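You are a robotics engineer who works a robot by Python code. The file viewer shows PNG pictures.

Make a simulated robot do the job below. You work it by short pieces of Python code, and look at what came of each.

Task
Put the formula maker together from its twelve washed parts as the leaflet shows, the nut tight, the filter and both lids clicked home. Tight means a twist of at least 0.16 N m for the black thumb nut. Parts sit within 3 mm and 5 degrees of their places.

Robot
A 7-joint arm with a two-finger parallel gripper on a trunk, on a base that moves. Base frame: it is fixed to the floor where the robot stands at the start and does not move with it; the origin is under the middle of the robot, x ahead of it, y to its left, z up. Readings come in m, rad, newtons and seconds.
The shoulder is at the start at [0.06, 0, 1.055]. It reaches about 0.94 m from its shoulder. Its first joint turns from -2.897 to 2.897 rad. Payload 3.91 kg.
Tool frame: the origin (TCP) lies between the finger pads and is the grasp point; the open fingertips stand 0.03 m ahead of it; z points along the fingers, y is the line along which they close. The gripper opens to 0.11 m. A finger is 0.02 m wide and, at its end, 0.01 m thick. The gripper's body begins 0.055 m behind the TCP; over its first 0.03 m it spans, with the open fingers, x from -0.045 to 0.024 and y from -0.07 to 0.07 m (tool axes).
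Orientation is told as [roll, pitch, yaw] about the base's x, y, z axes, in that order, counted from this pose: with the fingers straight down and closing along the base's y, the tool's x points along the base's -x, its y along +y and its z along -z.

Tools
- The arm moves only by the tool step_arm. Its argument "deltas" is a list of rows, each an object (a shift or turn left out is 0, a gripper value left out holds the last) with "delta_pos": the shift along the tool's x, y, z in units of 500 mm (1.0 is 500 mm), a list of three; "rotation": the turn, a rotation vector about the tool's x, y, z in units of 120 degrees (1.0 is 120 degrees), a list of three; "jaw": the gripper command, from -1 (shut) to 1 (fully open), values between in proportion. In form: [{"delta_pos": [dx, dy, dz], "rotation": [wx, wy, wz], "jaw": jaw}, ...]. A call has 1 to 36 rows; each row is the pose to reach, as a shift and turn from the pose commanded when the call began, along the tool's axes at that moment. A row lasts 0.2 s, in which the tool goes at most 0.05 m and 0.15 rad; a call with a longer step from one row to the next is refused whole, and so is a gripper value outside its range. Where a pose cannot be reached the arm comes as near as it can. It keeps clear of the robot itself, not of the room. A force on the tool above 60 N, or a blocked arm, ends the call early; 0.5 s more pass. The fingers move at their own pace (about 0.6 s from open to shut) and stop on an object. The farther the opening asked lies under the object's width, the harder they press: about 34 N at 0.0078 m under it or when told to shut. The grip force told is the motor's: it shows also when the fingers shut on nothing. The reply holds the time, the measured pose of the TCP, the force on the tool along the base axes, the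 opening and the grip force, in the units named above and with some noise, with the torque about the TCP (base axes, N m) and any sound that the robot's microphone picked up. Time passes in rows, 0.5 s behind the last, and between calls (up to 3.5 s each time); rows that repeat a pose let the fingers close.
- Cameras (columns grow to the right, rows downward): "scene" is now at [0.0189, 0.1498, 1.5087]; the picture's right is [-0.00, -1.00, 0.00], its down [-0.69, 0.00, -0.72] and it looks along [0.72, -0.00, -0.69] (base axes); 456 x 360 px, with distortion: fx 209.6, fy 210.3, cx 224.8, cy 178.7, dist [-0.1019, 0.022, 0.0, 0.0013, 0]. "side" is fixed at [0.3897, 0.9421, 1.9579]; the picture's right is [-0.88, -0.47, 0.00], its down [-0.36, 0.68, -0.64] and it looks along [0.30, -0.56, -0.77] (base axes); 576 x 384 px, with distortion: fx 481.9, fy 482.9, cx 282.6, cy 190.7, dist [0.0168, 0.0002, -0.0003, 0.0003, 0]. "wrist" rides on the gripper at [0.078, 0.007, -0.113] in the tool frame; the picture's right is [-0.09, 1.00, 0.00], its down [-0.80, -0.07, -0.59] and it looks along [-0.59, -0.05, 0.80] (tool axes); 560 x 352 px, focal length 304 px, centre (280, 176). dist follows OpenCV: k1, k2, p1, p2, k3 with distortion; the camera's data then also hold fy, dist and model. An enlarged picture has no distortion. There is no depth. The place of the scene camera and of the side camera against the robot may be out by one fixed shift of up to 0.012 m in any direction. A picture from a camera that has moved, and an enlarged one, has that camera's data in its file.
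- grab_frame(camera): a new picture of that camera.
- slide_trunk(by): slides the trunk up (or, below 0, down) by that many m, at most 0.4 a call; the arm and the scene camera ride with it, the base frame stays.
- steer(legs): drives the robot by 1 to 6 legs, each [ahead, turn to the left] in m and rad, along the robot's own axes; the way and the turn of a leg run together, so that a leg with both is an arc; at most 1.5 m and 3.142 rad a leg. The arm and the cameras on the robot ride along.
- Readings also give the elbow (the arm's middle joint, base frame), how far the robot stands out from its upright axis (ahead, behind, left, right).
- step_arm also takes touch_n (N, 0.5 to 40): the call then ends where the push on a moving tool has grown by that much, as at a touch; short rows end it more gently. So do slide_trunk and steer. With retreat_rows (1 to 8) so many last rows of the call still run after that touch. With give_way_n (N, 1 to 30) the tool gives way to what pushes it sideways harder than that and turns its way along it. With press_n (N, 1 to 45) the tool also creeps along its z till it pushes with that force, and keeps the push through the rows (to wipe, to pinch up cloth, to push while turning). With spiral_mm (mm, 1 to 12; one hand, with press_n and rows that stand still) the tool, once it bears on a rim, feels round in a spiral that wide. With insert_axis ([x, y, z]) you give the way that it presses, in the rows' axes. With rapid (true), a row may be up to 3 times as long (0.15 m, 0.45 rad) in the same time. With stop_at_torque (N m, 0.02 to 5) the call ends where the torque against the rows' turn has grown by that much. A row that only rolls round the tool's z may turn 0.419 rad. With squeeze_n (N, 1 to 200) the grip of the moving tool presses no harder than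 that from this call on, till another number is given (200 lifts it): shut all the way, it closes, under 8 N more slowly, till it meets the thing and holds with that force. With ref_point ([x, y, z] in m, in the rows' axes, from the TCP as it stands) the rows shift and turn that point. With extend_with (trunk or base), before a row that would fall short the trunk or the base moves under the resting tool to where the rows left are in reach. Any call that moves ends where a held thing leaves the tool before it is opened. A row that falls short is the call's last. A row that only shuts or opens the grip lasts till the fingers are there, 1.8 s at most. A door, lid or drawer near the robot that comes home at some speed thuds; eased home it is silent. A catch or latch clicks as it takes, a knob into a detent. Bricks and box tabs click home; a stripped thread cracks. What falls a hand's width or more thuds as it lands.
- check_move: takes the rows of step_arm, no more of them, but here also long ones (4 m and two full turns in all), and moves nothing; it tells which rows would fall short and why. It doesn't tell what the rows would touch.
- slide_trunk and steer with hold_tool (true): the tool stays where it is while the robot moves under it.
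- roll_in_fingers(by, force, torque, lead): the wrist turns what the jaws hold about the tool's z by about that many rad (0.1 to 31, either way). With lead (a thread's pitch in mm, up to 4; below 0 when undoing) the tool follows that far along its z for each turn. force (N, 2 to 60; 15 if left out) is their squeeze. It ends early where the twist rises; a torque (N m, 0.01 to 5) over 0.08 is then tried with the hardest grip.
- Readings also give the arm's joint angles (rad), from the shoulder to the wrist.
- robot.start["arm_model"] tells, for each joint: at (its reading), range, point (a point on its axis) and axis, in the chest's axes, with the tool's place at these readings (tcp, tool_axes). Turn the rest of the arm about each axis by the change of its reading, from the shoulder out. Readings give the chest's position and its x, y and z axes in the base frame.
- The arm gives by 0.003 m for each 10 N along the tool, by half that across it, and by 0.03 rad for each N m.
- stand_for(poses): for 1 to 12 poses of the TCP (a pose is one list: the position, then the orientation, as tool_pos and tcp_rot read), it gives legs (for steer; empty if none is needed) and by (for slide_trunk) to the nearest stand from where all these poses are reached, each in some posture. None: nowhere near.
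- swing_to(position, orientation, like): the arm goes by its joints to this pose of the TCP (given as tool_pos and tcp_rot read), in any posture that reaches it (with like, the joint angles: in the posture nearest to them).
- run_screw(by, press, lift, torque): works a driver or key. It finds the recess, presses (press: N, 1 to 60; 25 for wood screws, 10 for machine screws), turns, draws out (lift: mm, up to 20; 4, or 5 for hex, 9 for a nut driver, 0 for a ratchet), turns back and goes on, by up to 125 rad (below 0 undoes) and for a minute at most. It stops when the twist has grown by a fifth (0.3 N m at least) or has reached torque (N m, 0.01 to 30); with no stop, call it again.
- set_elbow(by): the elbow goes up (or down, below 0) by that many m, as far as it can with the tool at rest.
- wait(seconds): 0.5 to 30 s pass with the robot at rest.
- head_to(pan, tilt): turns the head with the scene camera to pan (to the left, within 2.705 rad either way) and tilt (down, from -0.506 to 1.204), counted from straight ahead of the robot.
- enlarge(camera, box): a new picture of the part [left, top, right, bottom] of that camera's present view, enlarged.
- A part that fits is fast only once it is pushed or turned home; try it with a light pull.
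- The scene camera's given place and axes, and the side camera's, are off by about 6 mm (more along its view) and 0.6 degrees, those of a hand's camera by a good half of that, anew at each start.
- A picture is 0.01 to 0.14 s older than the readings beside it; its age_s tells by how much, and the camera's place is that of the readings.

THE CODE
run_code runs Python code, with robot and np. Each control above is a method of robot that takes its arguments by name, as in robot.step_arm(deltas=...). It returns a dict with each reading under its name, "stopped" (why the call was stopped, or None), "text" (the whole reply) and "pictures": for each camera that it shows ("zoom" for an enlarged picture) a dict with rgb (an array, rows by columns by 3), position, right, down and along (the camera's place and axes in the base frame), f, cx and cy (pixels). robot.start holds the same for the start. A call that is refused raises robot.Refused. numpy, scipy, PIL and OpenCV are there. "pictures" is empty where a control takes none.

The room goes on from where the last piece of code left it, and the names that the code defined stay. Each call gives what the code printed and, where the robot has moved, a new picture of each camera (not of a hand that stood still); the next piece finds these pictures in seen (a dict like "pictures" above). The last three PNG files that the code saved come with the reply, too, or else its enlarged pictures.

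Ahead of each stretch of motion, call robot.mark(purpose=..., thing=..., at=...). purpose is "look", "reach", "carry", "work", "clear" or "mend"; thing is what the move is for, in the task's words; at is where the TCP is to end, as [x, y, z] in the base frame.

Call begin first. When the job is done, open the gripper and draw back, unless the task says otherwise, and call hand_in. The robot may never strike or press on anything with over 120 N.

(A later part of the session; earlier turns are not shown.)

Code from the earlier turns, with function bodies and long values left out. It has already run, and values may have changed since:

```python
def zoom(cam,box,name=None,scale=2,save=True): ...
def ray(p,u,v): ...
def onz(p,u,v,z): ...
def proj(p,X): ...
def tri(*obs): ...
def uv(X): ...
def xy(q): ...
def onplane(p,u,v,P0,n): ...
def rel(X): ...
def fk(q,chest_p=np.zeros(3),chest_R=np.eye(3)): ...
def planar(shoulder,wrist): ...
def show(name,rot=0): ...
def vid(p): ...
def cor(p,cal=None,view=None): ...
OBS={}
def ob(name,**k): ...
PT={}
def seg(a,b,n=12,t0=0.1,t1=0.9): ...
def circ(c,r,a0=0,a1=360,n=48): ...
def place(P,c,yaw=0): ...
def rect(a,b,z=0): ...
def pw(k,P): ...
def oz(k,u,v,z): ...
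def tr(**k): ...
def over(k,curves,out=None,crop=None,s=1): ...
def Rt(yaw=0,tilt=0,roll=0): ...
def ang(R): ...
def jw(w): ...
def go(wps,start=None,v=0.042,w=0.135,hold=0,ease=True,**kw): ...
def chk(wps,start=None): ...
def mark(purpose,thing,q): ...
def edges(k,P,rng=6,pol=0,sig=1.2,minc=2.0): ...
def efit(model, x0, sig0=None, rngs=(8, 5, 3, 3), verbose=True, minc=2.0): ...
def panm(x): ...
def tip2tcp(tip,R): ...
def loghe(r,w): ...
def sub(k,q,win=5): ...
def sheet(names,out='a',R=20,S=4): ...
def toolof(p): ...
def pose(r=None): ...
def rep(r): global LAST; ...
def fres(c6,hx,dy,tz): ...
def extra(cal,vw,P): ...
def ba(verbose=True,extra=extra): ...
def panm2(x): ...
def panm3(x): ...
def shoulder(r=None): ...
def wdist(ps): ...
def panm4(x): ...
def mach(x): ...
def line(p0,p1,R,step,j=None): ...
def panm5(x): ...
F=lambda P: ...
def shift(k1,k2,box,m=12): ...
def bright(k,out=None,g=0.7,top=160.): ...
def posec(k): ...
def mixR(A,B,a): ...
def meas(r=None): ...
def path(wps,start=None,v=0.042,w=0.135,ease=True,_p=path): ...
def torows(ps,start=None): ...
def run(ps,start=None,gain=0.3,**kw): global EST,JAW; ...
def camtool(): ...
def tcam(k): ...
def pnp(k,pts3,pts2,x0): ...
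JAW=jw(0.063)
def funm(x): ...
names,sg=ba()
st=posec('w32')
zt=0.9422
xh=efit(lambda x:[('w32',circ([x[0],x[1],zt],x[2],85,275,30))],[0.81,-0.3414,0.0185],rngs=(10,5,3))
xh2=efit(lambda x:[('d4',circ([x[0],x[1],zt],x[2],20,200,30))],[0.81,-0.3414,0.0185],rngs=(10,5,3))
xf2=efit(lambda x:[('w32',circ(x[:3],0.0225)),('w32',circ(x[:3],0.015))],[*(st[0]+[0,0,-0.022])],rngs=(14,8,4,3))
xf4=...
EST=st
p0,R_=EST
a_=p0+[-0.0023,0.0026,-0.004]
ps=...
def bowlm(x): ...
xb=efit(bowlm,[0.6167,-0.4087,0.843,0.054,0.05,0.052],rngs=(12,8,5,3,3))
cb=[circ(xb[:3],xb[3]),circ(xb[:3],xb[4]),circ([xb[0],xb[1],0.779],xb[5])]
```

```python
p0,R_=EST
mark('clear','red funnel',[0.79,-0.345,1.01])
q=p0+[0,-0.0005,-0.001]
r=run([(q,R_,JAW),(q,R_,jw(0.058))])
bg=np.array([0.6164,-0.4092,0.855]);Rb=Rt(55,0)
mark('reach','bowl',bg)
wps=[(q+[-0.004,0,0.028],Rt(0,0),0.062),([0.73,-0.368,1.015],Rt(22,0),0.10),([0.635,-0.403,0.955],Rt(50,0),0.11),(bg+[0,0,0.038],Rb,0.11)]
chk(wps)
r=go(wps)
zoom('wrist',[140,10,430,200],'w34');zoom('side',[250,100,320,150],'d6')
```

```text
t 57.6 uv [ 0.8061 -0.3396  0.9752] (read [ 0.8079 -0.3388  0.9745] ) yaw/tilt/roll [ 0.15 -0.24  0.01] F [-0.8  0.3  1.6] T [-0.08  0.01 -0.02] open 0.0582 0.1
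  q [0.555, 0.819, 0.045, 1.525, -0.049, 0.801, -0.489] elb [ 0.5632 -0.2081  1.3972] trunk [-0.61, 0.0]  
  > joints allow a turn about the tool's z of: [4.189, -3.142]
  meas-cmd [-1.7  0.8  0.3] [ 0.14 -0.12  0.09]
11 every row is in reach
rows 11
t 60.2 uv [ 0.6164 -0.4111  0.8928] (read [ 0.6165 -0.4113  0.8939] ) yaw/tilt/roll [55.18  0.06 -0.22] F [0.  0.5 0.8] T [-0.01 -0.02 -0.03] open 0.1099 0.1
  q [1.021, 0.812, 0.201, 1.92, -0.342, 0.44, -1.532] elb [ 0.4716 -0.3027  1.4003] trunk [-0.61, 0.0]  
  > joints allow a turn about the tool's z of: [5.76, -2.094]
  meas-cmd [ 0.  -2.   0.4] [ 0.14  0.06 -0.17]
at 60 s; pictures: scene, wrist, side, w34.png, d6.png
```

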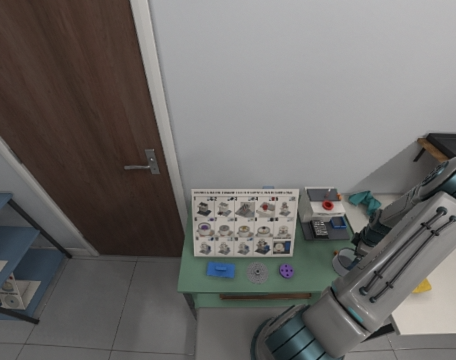

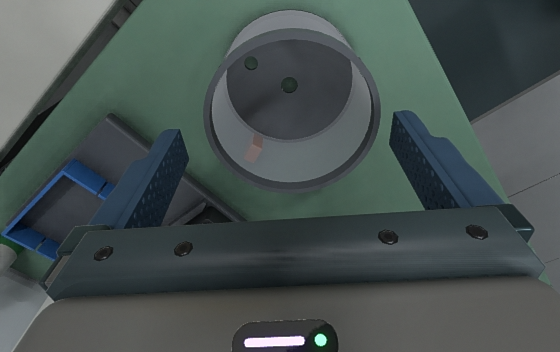

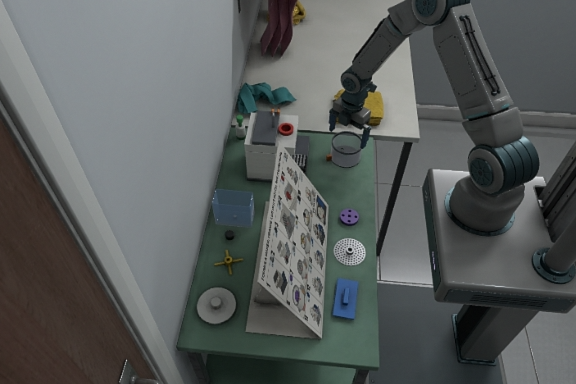

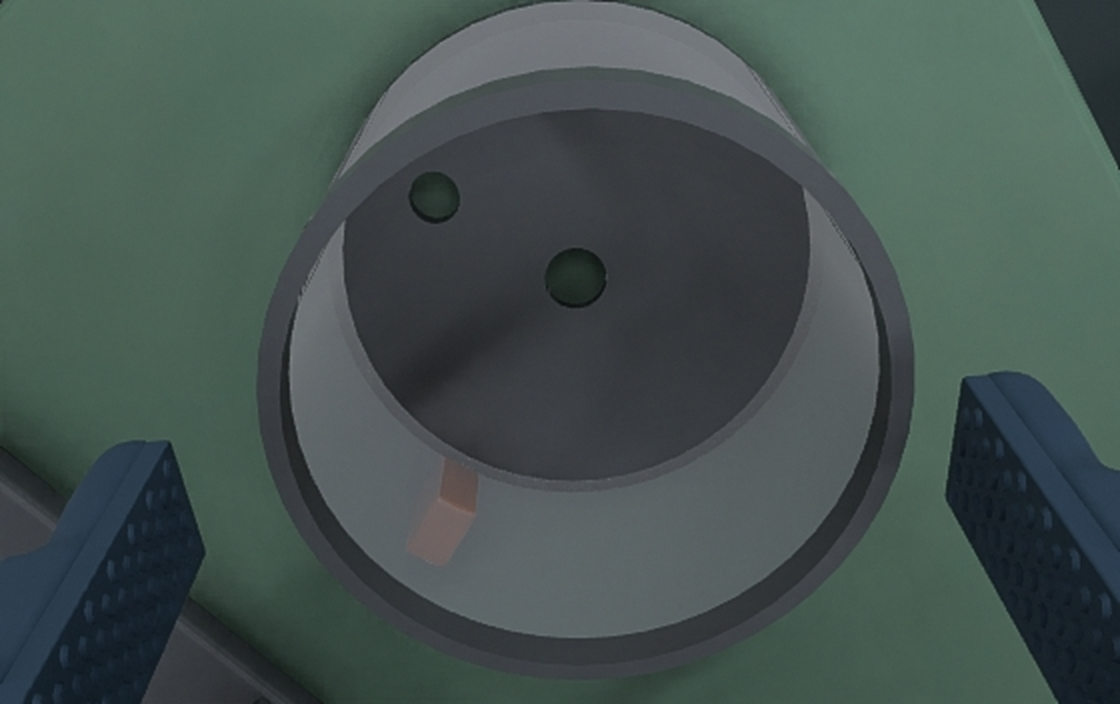

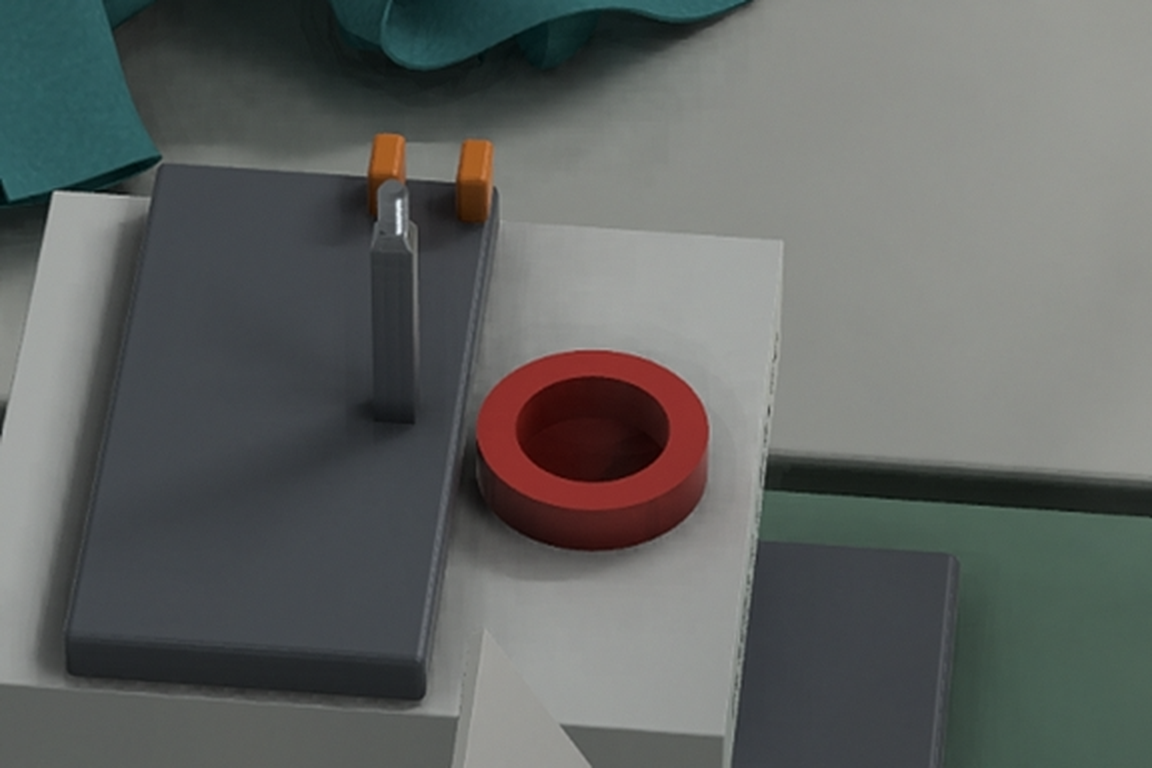

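```python
ob('bowlc',w34=(575.5,278));ob('bowlhole',w34=(434.5,197));ob('bowlc',dH=(581,492));ob('bowlhole',dH=(535,395))
ob('tip',d6=(392,189),s11=(412,80));ob('hFRT',d6=(784,241));ob('hBRT',d6=(50,191))
del OBS['hFRB']['s6'];del OBS['seatFL']['s4']
names,sg=ba()
for n,s_ in zip(names,sg):
    if n[0]=='b' or n in('tip',): print(n,uv(PT[n]),s_)
def bowlm(x):
    c=np.array([x[0],x[1],x[2]]);ro,ri=x[3:5]
    return [('dH',circ(c,ro,170,370,30)),('dH',circ(c,ri,0,360,48)),('s1',circ(c,ro,-80,80,30)),('w34',circ(c,ro,-45,155,40)),('w34',circ(c,ri,-180,180,60))]
xb=efit(bowlm,[0.6164,-0.4092,0.845,0.0515,0.0475],rngs=(8,5,3,3))
over('w34',[circ(xb[:3],xb[3]),circ(xb[:3],xb[4]),circ([xb[0],xb[1],0.779],0.051)])
st=posec('w34');print(st[0],ang(st[1]))
d=uv(PT['bowlhole']-PT['bowlc']);print('drain angle',np.degrees(np.arctan2(d[1],d[0])),np.hypot(*d[:2]))
for z in (0.799,0.801): print('lug top',[oz('w34',*q,z)-xb[:3] for q in [(440,499),(477,513),(441,568),(405,551)]])
zoom('scene',[318,183,348,207],'s12');zoom('side',[262,103,292,133],'d7')
```

```text
scene [ 0.0079 -0.0057 -0.0122 -0.0027 -0.006  -0.0022]
side [-0.0042  0.0011  0.0143  0.0011  0.0048  0.0002]
wrist [-0.0024 -0.0017  0.0001 -0.0043 -0.0021 -0.0023]
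wrist sigma [0.0004 0.0003 0.0005 0.0018 0.0018 0.0017] fing [ 0.14  0.1   0.15 -0.36 -0.14  0.14  0.02 -0.65 -0.06 -0.01 -0.16  0.64 -0.04 -0.07  0.32  0.23]
large []
bowlhole [ 0.627  -0.4381  0.782 ] [0.0007 0.0006 0.001 ]
tip [ 0.8482 -0.3417  1.0101] [0.0009 0.0008 0.001 ]
bowlc [ 0.616  -0.408   0.7818] [0.0006 0.0007 0.0009]
fit [ 0.6161 -0.4104  0.8458  0.0507  0.0471] n 119 med 0.25 [('dH', 30, 0.0), ('dH', 47, -0.2), ('s1', 7, -0.5), ('w34', 18, 0.1), ('w34', 12, 0.6)]
[ 0.6171 -0.4112  0.893 ] [55.1764  0.0742 -0.25  ]
drain angle -69.91711735465402 0.0319780032240864
lug top [array([ 0.0484,  0.0162, -0.0468]), array([ 0.0446,  0.0238, -0.0468]), array([ 0.0603,  0.0293, -0.0468]), array([ 0.0633,  0.0209, -0.0468])]
lug top [array([ 0.0474,  0.0154, -0.0448]), array([ 0.0437,  0.0229, -0.0448]), array([ 0.0593,  0.0284, -0.0448]), array([ 0.0622,  0.0201, -0.0448])]
at 60 s; pictures: w34.png, s12.png, d7.png
```

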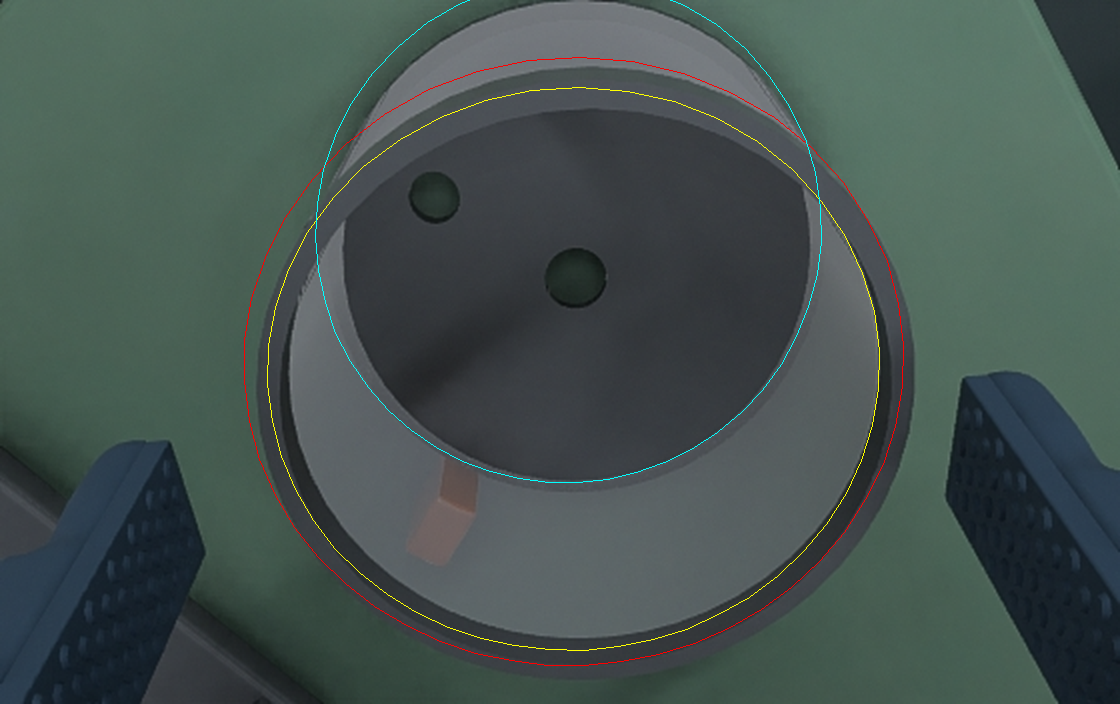

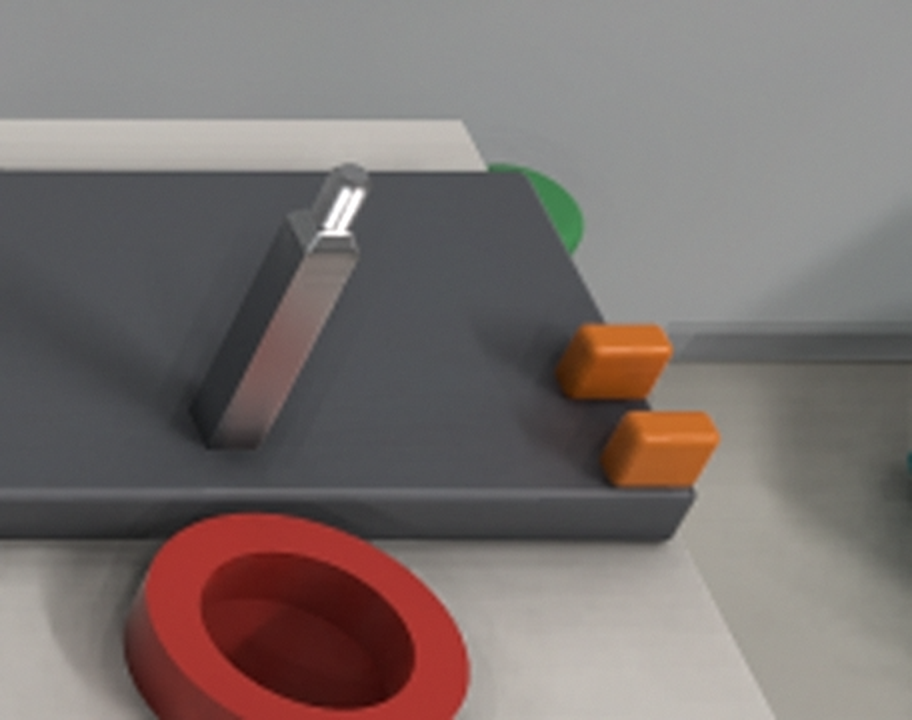

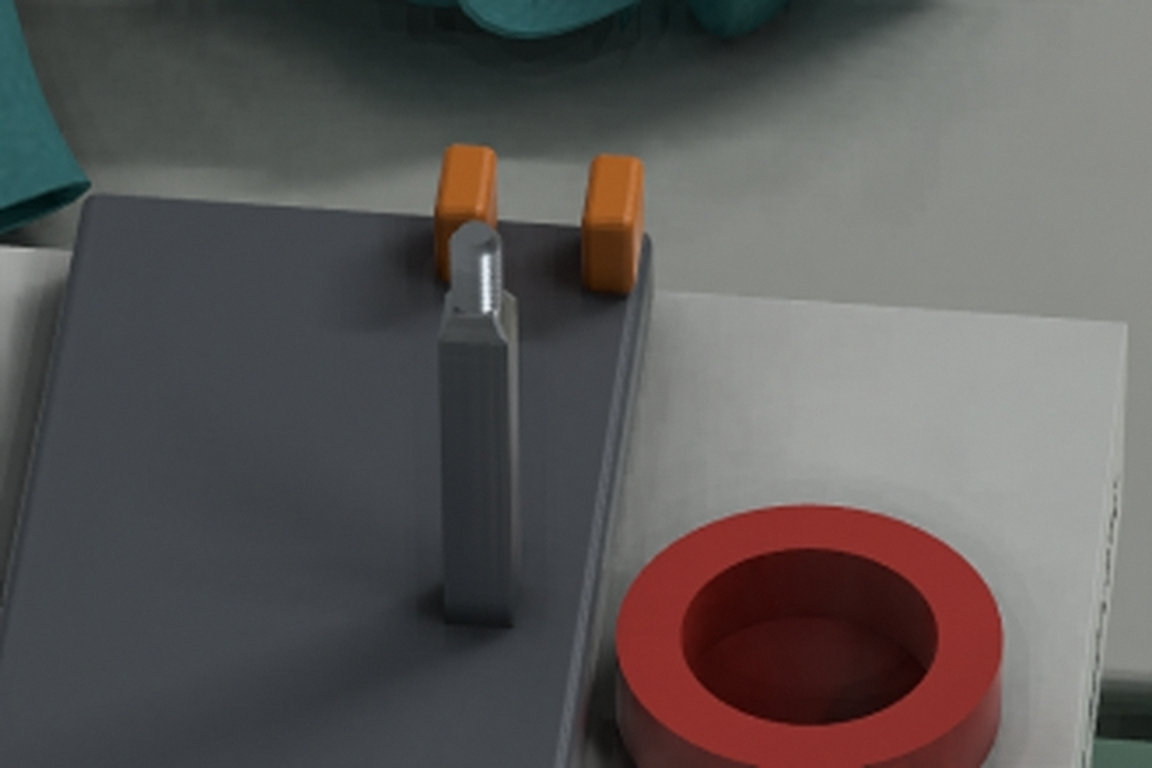

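```python
def bowlm(x):
    c=np.array([x[0],x[1],x[2]]);ro,ri=x[3:5]
    return [('w34',circ(c,ro,-45,155,40)),('w34',circ(c,ri,-180,180,60)),('w34',circ([x[0],x[1],0.782],x[5],0,360,30))]
xb=efit(bowlm,[0.616,-0.408,0.8458,0.0507,0.0471,0.0063],sig0=[1,1,1e-4,1,1,1],rngs=(6,4,3,3))
over('w34',[circ(xb[:3],xb[3]),circ(xb[:3],xb[4]),circ([xb[0],xb[1],0.779],0.05),circ([xb[0],xb[1],0.782],xb[5])])
for z in (0.799,0.801): 
    L=np.array([oz('w34',*q,z)-xb[:3] for q in [(440,499),(477,513),(441,568),(405,551)]]);print(np.degrees(np.arctan2(L[:,1],L[:,0])),np.hypot(L[:,0],L[:,1]))
print('tip',tr(s12=(351,176),d7=(475,238)))
print('shaft base front-left',tr(s12=(208,448),d7=(513,627)))
print('posts', tr(s12=(645,423),d7=(615,190)),tr(s12=(628,336),d7=(467,180)))
print('dark plate', [oz('d7',*q,0.9515) for q in [(447,622),(513,627),(584,291),(631,295),(437,282)]])
```

```text
fit [ 0.616  -0.408   0.8481  0.0503  0.0468  0.0062] n 132 med 0.25 [('w34', 37, 0.0), ('w34', 59, -0.0), ('w34', 30, 0.0)]
[15.8001 25.4715 23.9486 16.2538] [0.0504 0.0496 0.0662 0.0661]
[15.2314 25.0253 23.599  15.8258] [0.0493 0.0485 0.0649 0.0649]
tip (array([ 0.848 , -0.341 ,  1.0107]), [0.0, 0.0])
shaft base front-left (array([ 0.8438, -0.3372,  0.9549]), [0.0, 0.0])
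posts (array([ 0.8375, -0.3965,  0.9691]), [0.0011, 0.0011]) (array([ 0.8561, -0.4015,  0.9664]), [0.0002, 0.0002])
dark plate [array([ 0.8519, -0.3408,  0.9515]), array([ 0.8442, -0.3408,  0.9515]), array([ 0.8419, -0.3998,  0.9515]), array([ 0.8362, -0.3996,  0.9515]), array([ 0.8596, -0.3996,  0.9515])]
at 60 s; pictures: w34.png
```

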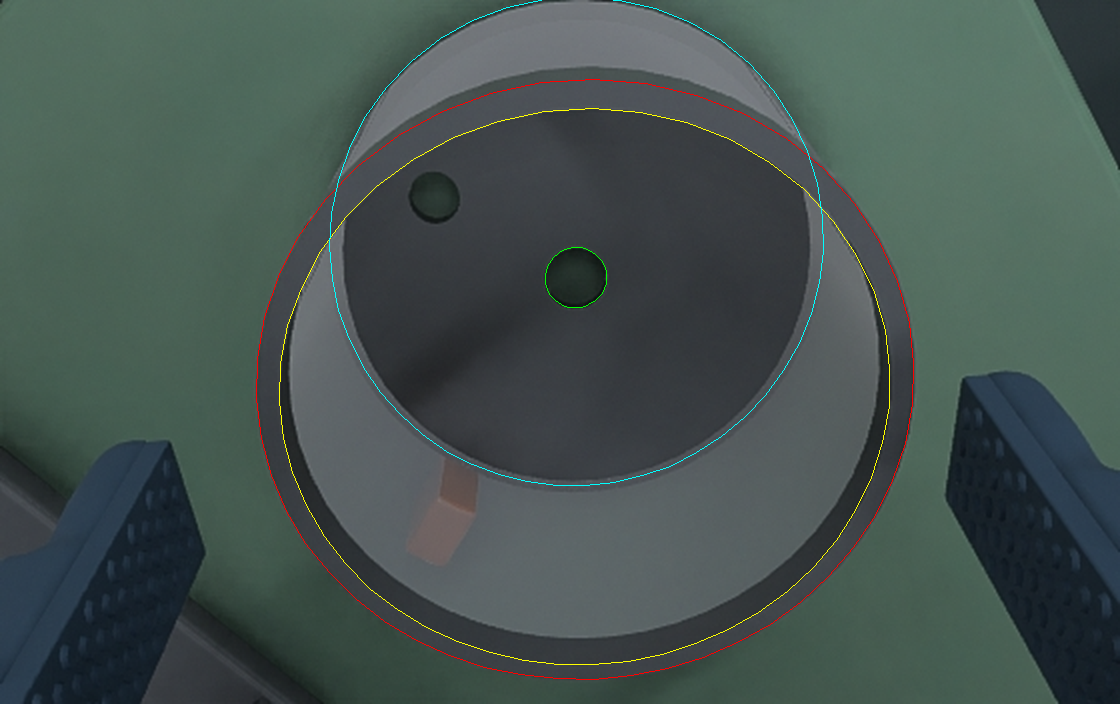

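```python
EST=st
Rb=Rt(55.1,0);bg=np.array([0.616,-0.408,0.857])
mark('reach','bowl',bg)
ps=path([(bg+[0,0,0.024],Rb),(bg,Rb)],v=0.012);ps+=[ps[-1],(bg,Rb,-1.0)]
r=run(ps,squeeze_n=18)
zoom('wrist',[130,30,450,230],'w35')
```

```text
t 62.3 uv [ 0.6159 -0.4073  0.8566] (read [ 0.6156 -0.4057  0.8573] ) yaw/tilt/roll [55.09  0.13  0.56] F [-0.7  0.2  0.5] T [-0.01 -0.01 -0.01] open 0.1 16.2
  q [0.995, 0.89, 0.173, 1.902, -0.358, 0.387, -1.511] elb [ 0.486  -0.3098  1.3754] trunk [-0.61, 0.0]  
  > mean force: [-0.09, -0.2, 0.15]
  > joints allow a turn about the tool's z of: [5.76, -2.094]
  meas-cmd [-0.3  1.5 -0. ] [-0.05  0.14  0.57]
at 62 s; pictures: scene, wrist, side, w35.png
```

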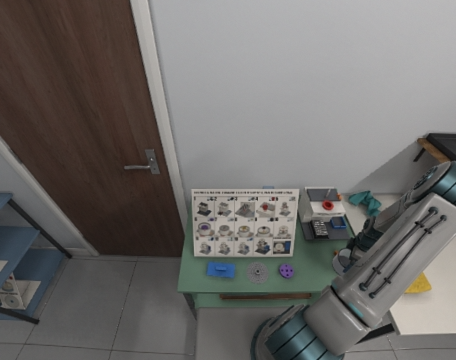

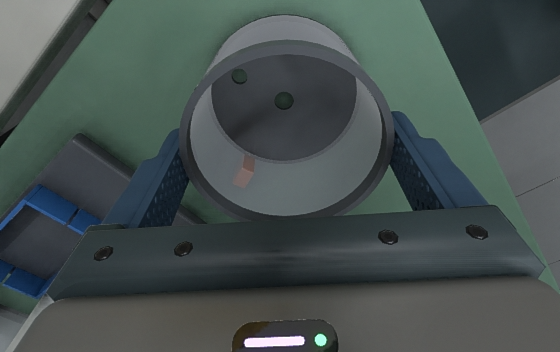

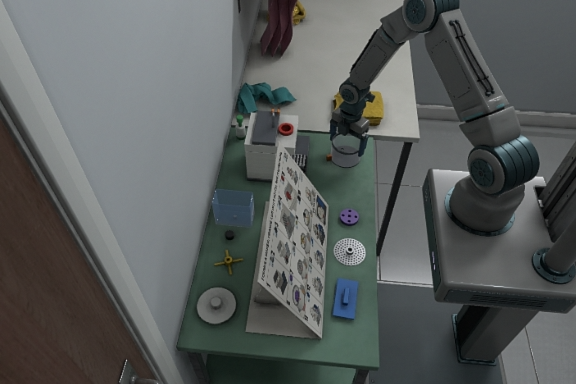

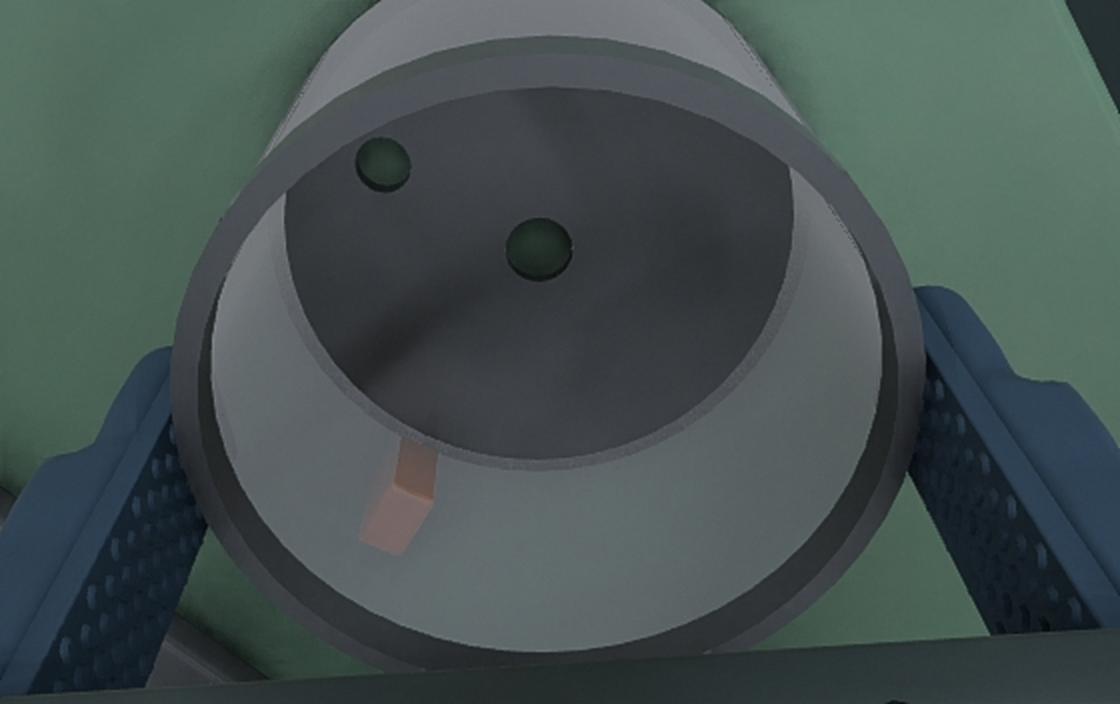

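```python
SH=np.array([0.8481,-0.3414,1.0105])
Rb2=Rt(-55.26,0);h=np.array([SH[0],SH[1],1.096])
mark('carry','bowl',[SH[0],SH[1],1.032])
wps=[([0.620,-0.406,0.92],Rt(45,0)),([0.675,-0.392,1.06],Rt(0,0)),([0.775,-0.362,1.112],Rt(-40,0)),(h,Rb2)]
chk(wps)
r=go(wps,hold=1)
zoom('wrist',[130,0,450,200],'w36');zoom('side',[240,85,320,145],'d8');zoom('scene',[300,165,360,215],'s13')
```

```text
17 every row is in reach
rows 18
t 66.3 uv [ 0.8472 -0.3395  1.094 ] (read [ 0.8468 -0.3406  1.0946] ) yaw/tilt/roll [-55.24  -0.14   0.21] F [-0.6  0.9 -0.4] T [-0.02 -0.02 -0.01] open 0.0999 15.2
  q [0.407, 0.742, -0.148, 1.292, 0.117, 1.115, 0.394] elb [ 0.5651 -0.1647  1.4181] trunk [-0.61, 0.0]  
  > joints allow a turn about the tool's z of: [2.967, -4.014]
  meas-cmd [-1.1  1.3 -1.7] [ 0.05 -0.13  0.23]
at 66 s; pictures: scene, wrist, side, w36.png, d8.png, s13.png
```

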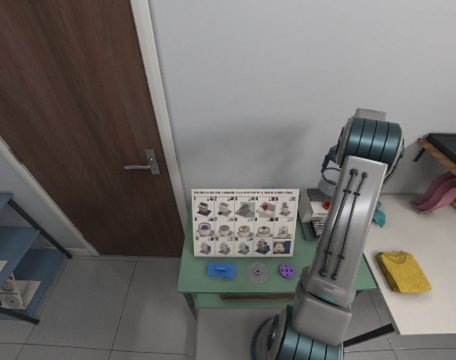

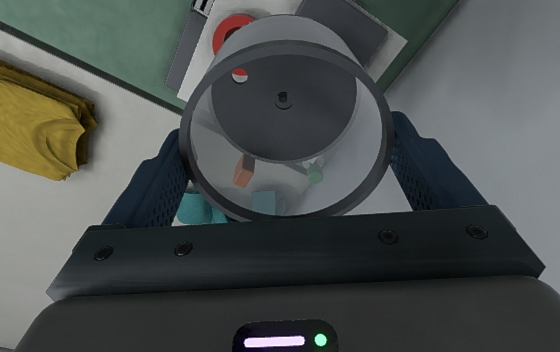

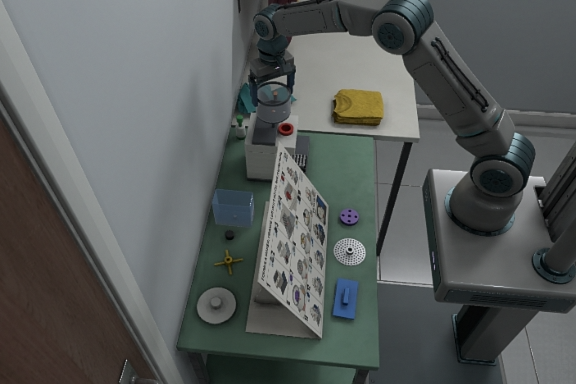

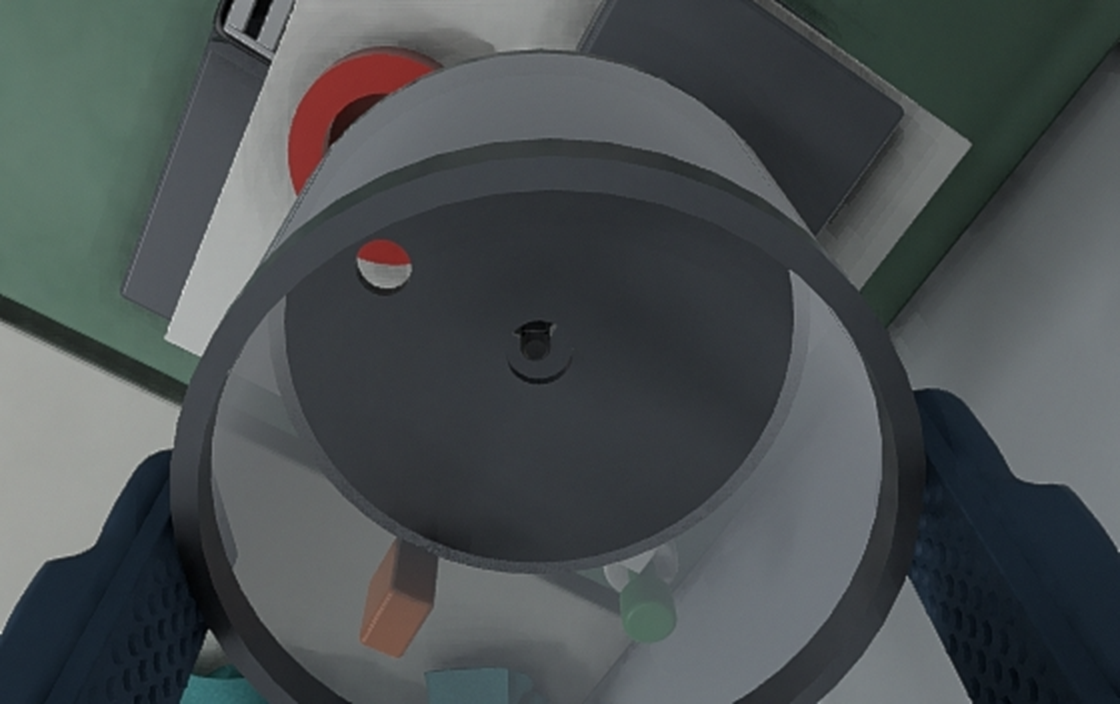

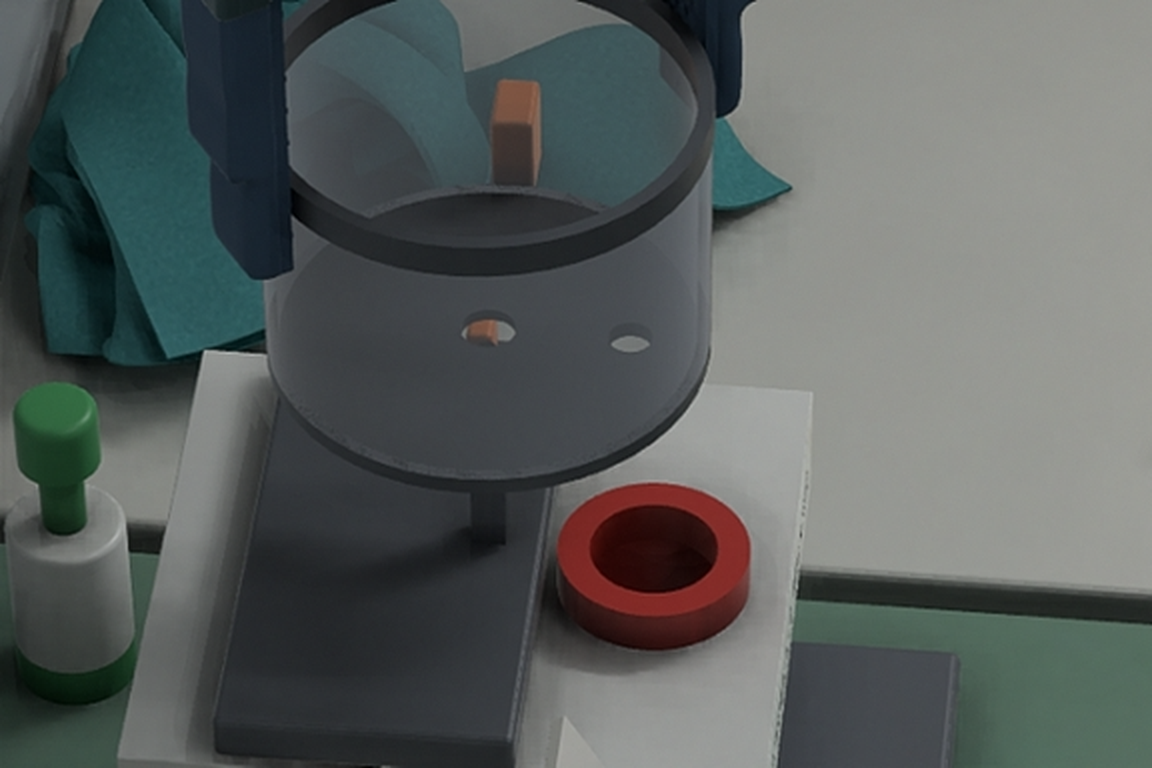

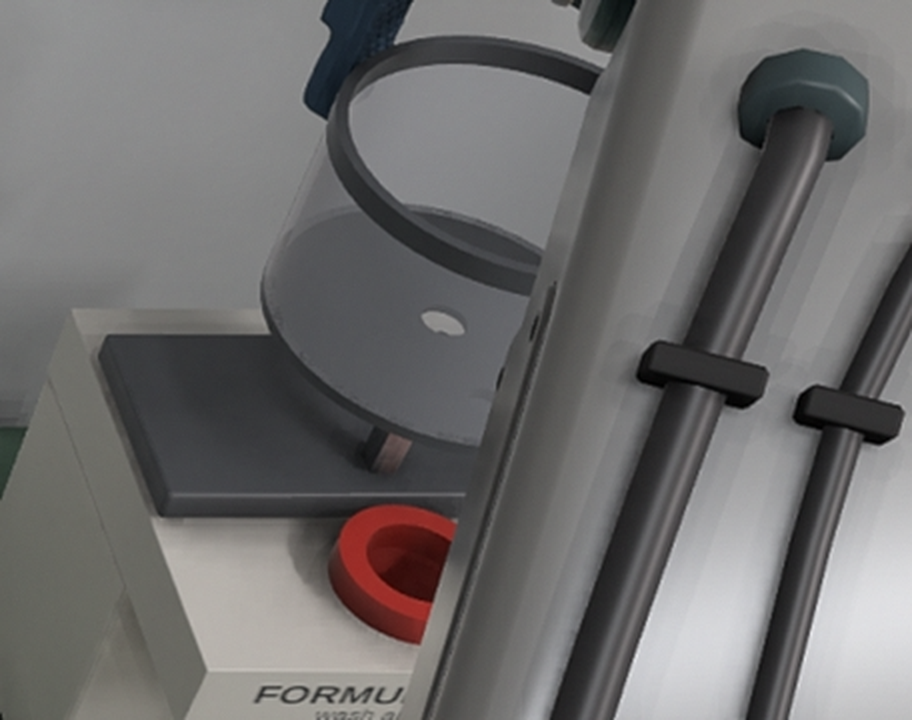

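```python
zoom('wrist',[225,60,325,123],'w37',save=False);bright('w37',top=120.)
ob('hBLT',w36=(972,145));ob('hFRT',w36=(164,338))
names,sg=ba(verbose=False)
st=posec('w36');print(st[0],ang(st[1]))
zf=st[0][2]-0.0748
hc=oz('w36',539,353,zf);dc=oz('w36',384,267,zf);print('hole',hc,'tip',oz('w36',535,349,1.0105),'drain ang',np.degrees(np.arctan2(*(dc-hc)[1::-1])))
print('side hole',oz('d8',488,326,zf),oz('d8',630,338,zf),tr(w36=(539,353),d8=(488,326)))
```

```text
[ 0.8477 -0.3399  1.0939] [-55.2198  -0.1149   0.2102]
hole [ 0.8466 -0.3389  1.0191] tip [ 0.8474 -0.3417  1.0105] drain ang 179.49394461080507
side hole [ 0.8473 -0.3393  1.0191] [ 0.8151 -0.3385  1.0191] (array([ 0.8469, -0.3389,  1.0194]), [0.0004, 0.0004])
at 66 s; pictures: w37.png
```

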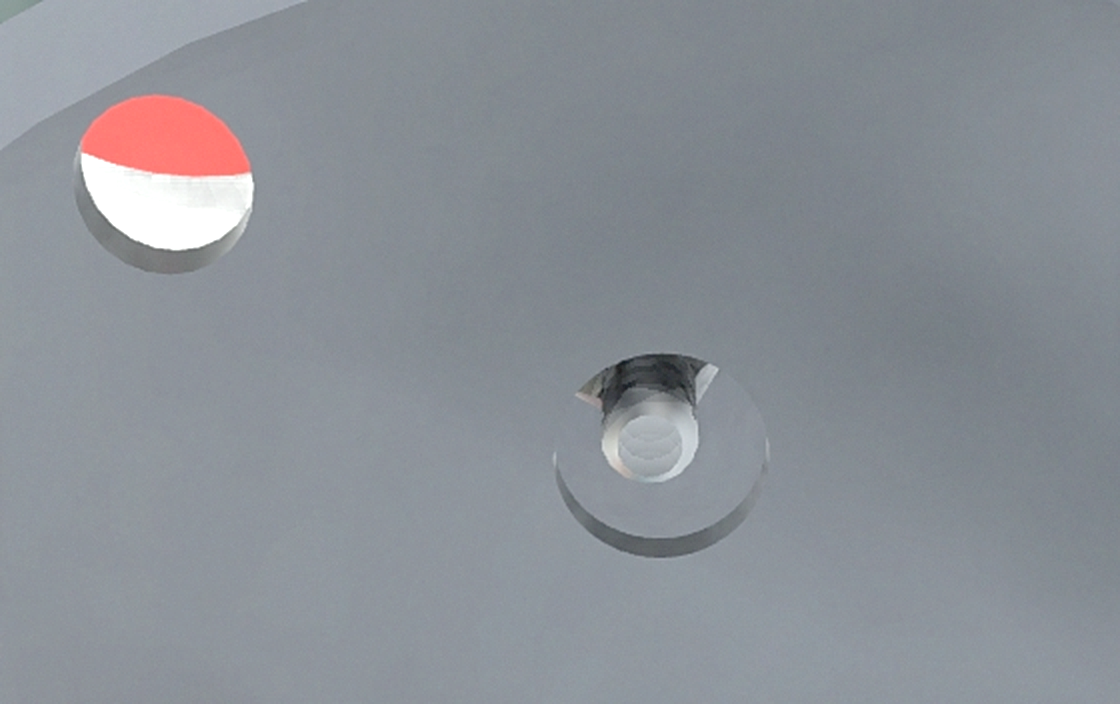

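```python
EST=st;p0,R_=EST
d=oz('w37',650,446,1.0105)-oz('w37',661,455,zf);print(d)
Rb2=Rt(ang(R_)[0]+0.2,0,0.3)
a_=p0+[d[0],d[1],-0.003]
ps=line(p0,a_,Rb2,0.003)+line(a_,a_+[0,0,-0.012],Rb2,0.003)
mark('carry','bowl',[SH[0],SH[1],1.032])
r=run(ps,touch_n=4)
zoom('wrist',[225,60,325,123],'w38',save=False);bright('w38',top=120.)
```

```text
[ 0.001  -0.0029 -0.0086]
t 67.9 uv [ 0.8504 -0.3436  1.0791] (read [ 0.8499 -0.344   1.0809] ) yaw/tilt/roll [-55.1   -0.16   0.23] F [-0.2  0.6 -1.2] T [-0.02 -0.04 -0.01] open 0.0999 16.0
  q [0.412, 0.768, -0.147, 1.286, 0.12, 1.096, 0.389] elb [ 0.5678 -0.1718  1.4122] trunk [-0.61, 0.0]  
  > joints allow a turn about the tool's z of: [2.967, -4.014]
  meas-cmd [ 1.4 -1.   1. ] [-0.09 -0.14 -0.05]
at 68 s; pictures: scene, wrist, side, w38.png
```

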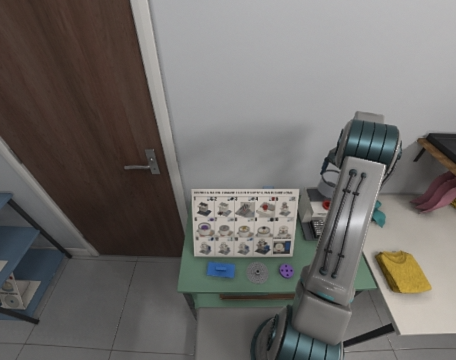

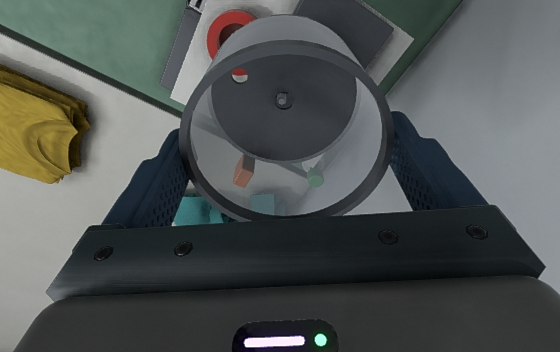

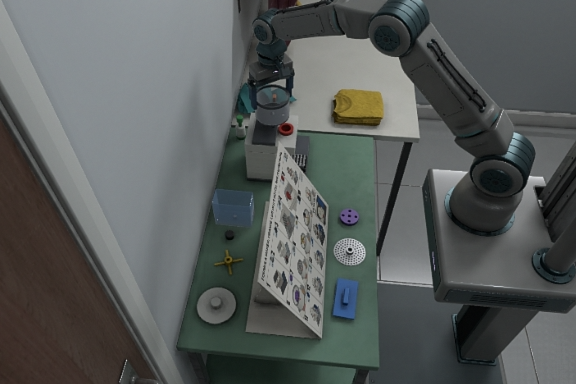

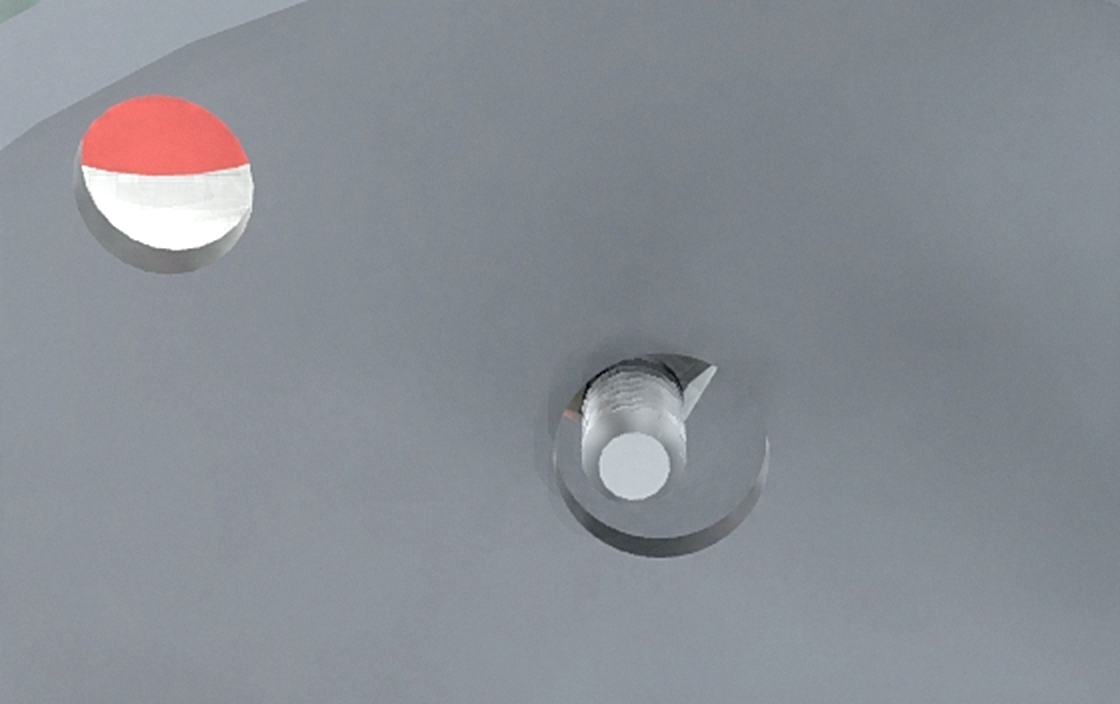

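```python
pt,Rr=toolof('w38');zf=EST[0][2]-0.0748;dz=pt[2]-EST[0][2]
d=oz('w38',634,466,1.0105+dz)-oz('w38',661,455,zf+dz);print(d)
p0,R_=EST
a_=p0+[d[0],d[1],-0.001]
ps=line(p0,a_,R_,0.002)+line(a_,a_+[0,0,-0.010],R_,0.002)+line(a_+[0,0,-0.010],a_+[0,0,-0.026],R_,0.004)
r=run(ps,touch_n=4)
zoom('wrist',[190,40,370,200],'w39',save=False);bright('w39',top=160.);zoom('side',[240,85,320,145],'d8')
```

```text
[-0.0023  0.0008  0.0061]
t 70.5 uv [ 0.8484 -0.3429  1.0537] (read [ 0.8475 -0.3434  1.0536] ) yaw/tilt/roll [-55.09  -0.11   0.27] F [-0.6 -0.9 -0.3] T [ 0.04 -0.01  0.  ] open 0.0999 15.6
  q [0.414, 0.794, -0.145, 1.321, 0.126, 1.035, 0.384] elb [ 0.5763 -0.1724  1.4047] trunk [-0.61, 0.0]  
  > joints allow a turn about the tool's z of: [2.967, -4.014]
  meas-cmd [ 1.1 -0.9  1.4] [-0.06 -0.07 -0.01]
at 70 s; pictures: scene, wrist, side, w39.png, d8.png
```

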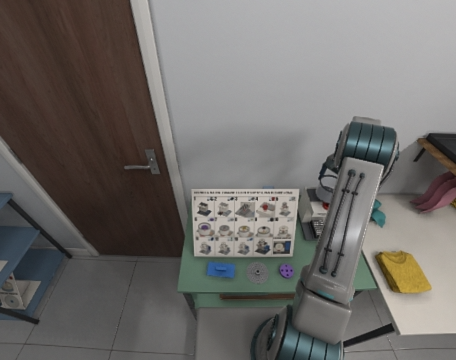

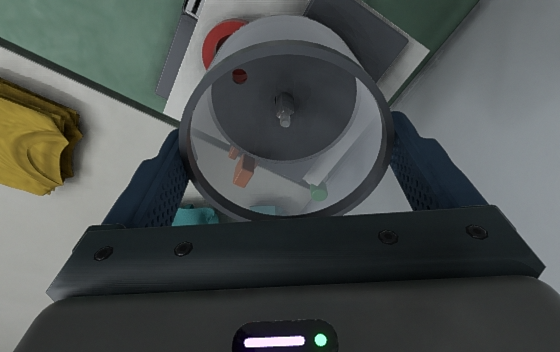

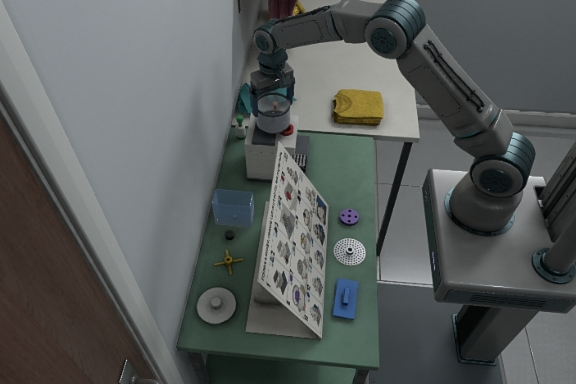

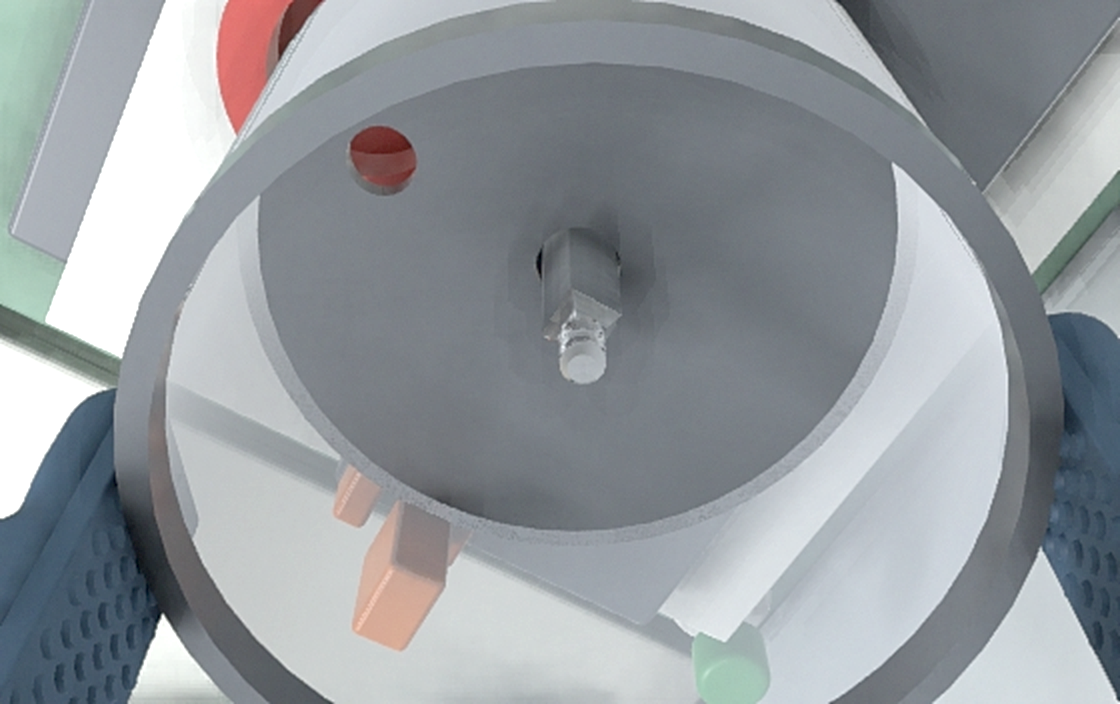

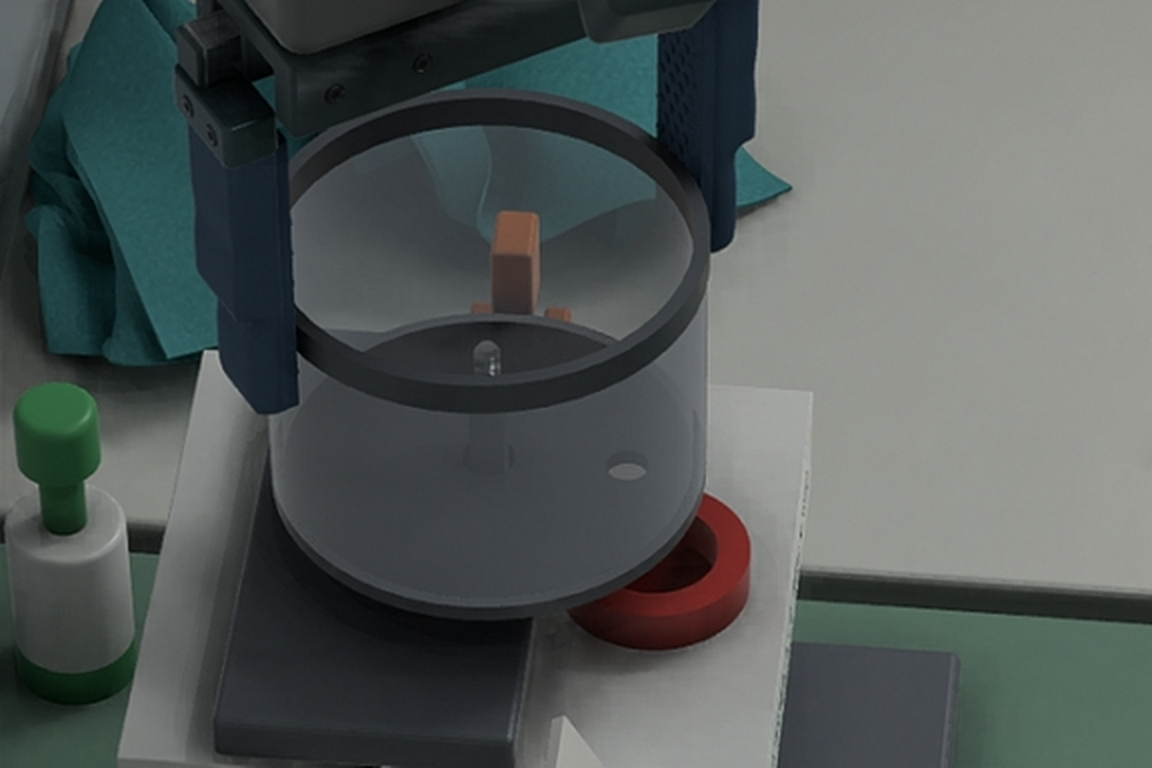

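```python
p0,R_=EST
Rb3=Rt(ang(R_)[0]-0.55,0,0.3)
a_=p0+[0.0002,0.0002,-0.003]
ps=line(p0,a_,Rb3,0.003)+line(a_,a_+[0,0,-0.014],Rb3,0.003)+line(a_+[0,0,-0.014],a_+[0,0,-0.022],Rb3,0.001)
r=run(ps,touch_n=5)
zoom('wrist',[190,40,370,200],'w39',save=False);bright('w39',top=160.);zoom('side',[240,85,320,145],'d8')
```

```text
t 73.5 uv [ 0.8463 -0.3426  1.0347] (read [ 0.8459 -0.3419  1.0351] ) yaw/tilt/roll [-55.6   -0.01   0.44] F [0.5 0.1 0.5] T [-0.04 -0.01  0.01] open 0.0999 15.9
  q [0.415, 0.813, -0.141, 1.342, 0.133, 0.991, 0.386] elb [ 0.5758 -0.1746  1.3987] trunk [-0.61, 0.0] STOP: stopped in row 13: the force on the tool changed by as much as was asked; the commanded pose now lies on the row's line, as far along as the tool got
  > joints allow a turn about the tool's z of: [2.967, -4.014]
  > stopped in row 13: the force on the tool changed by as much as was asked; the commanded pose now lies on the row's line, as far along as the tool got
at 74 s; pictures: scene, wrist, side, w39.png, d8.png
```

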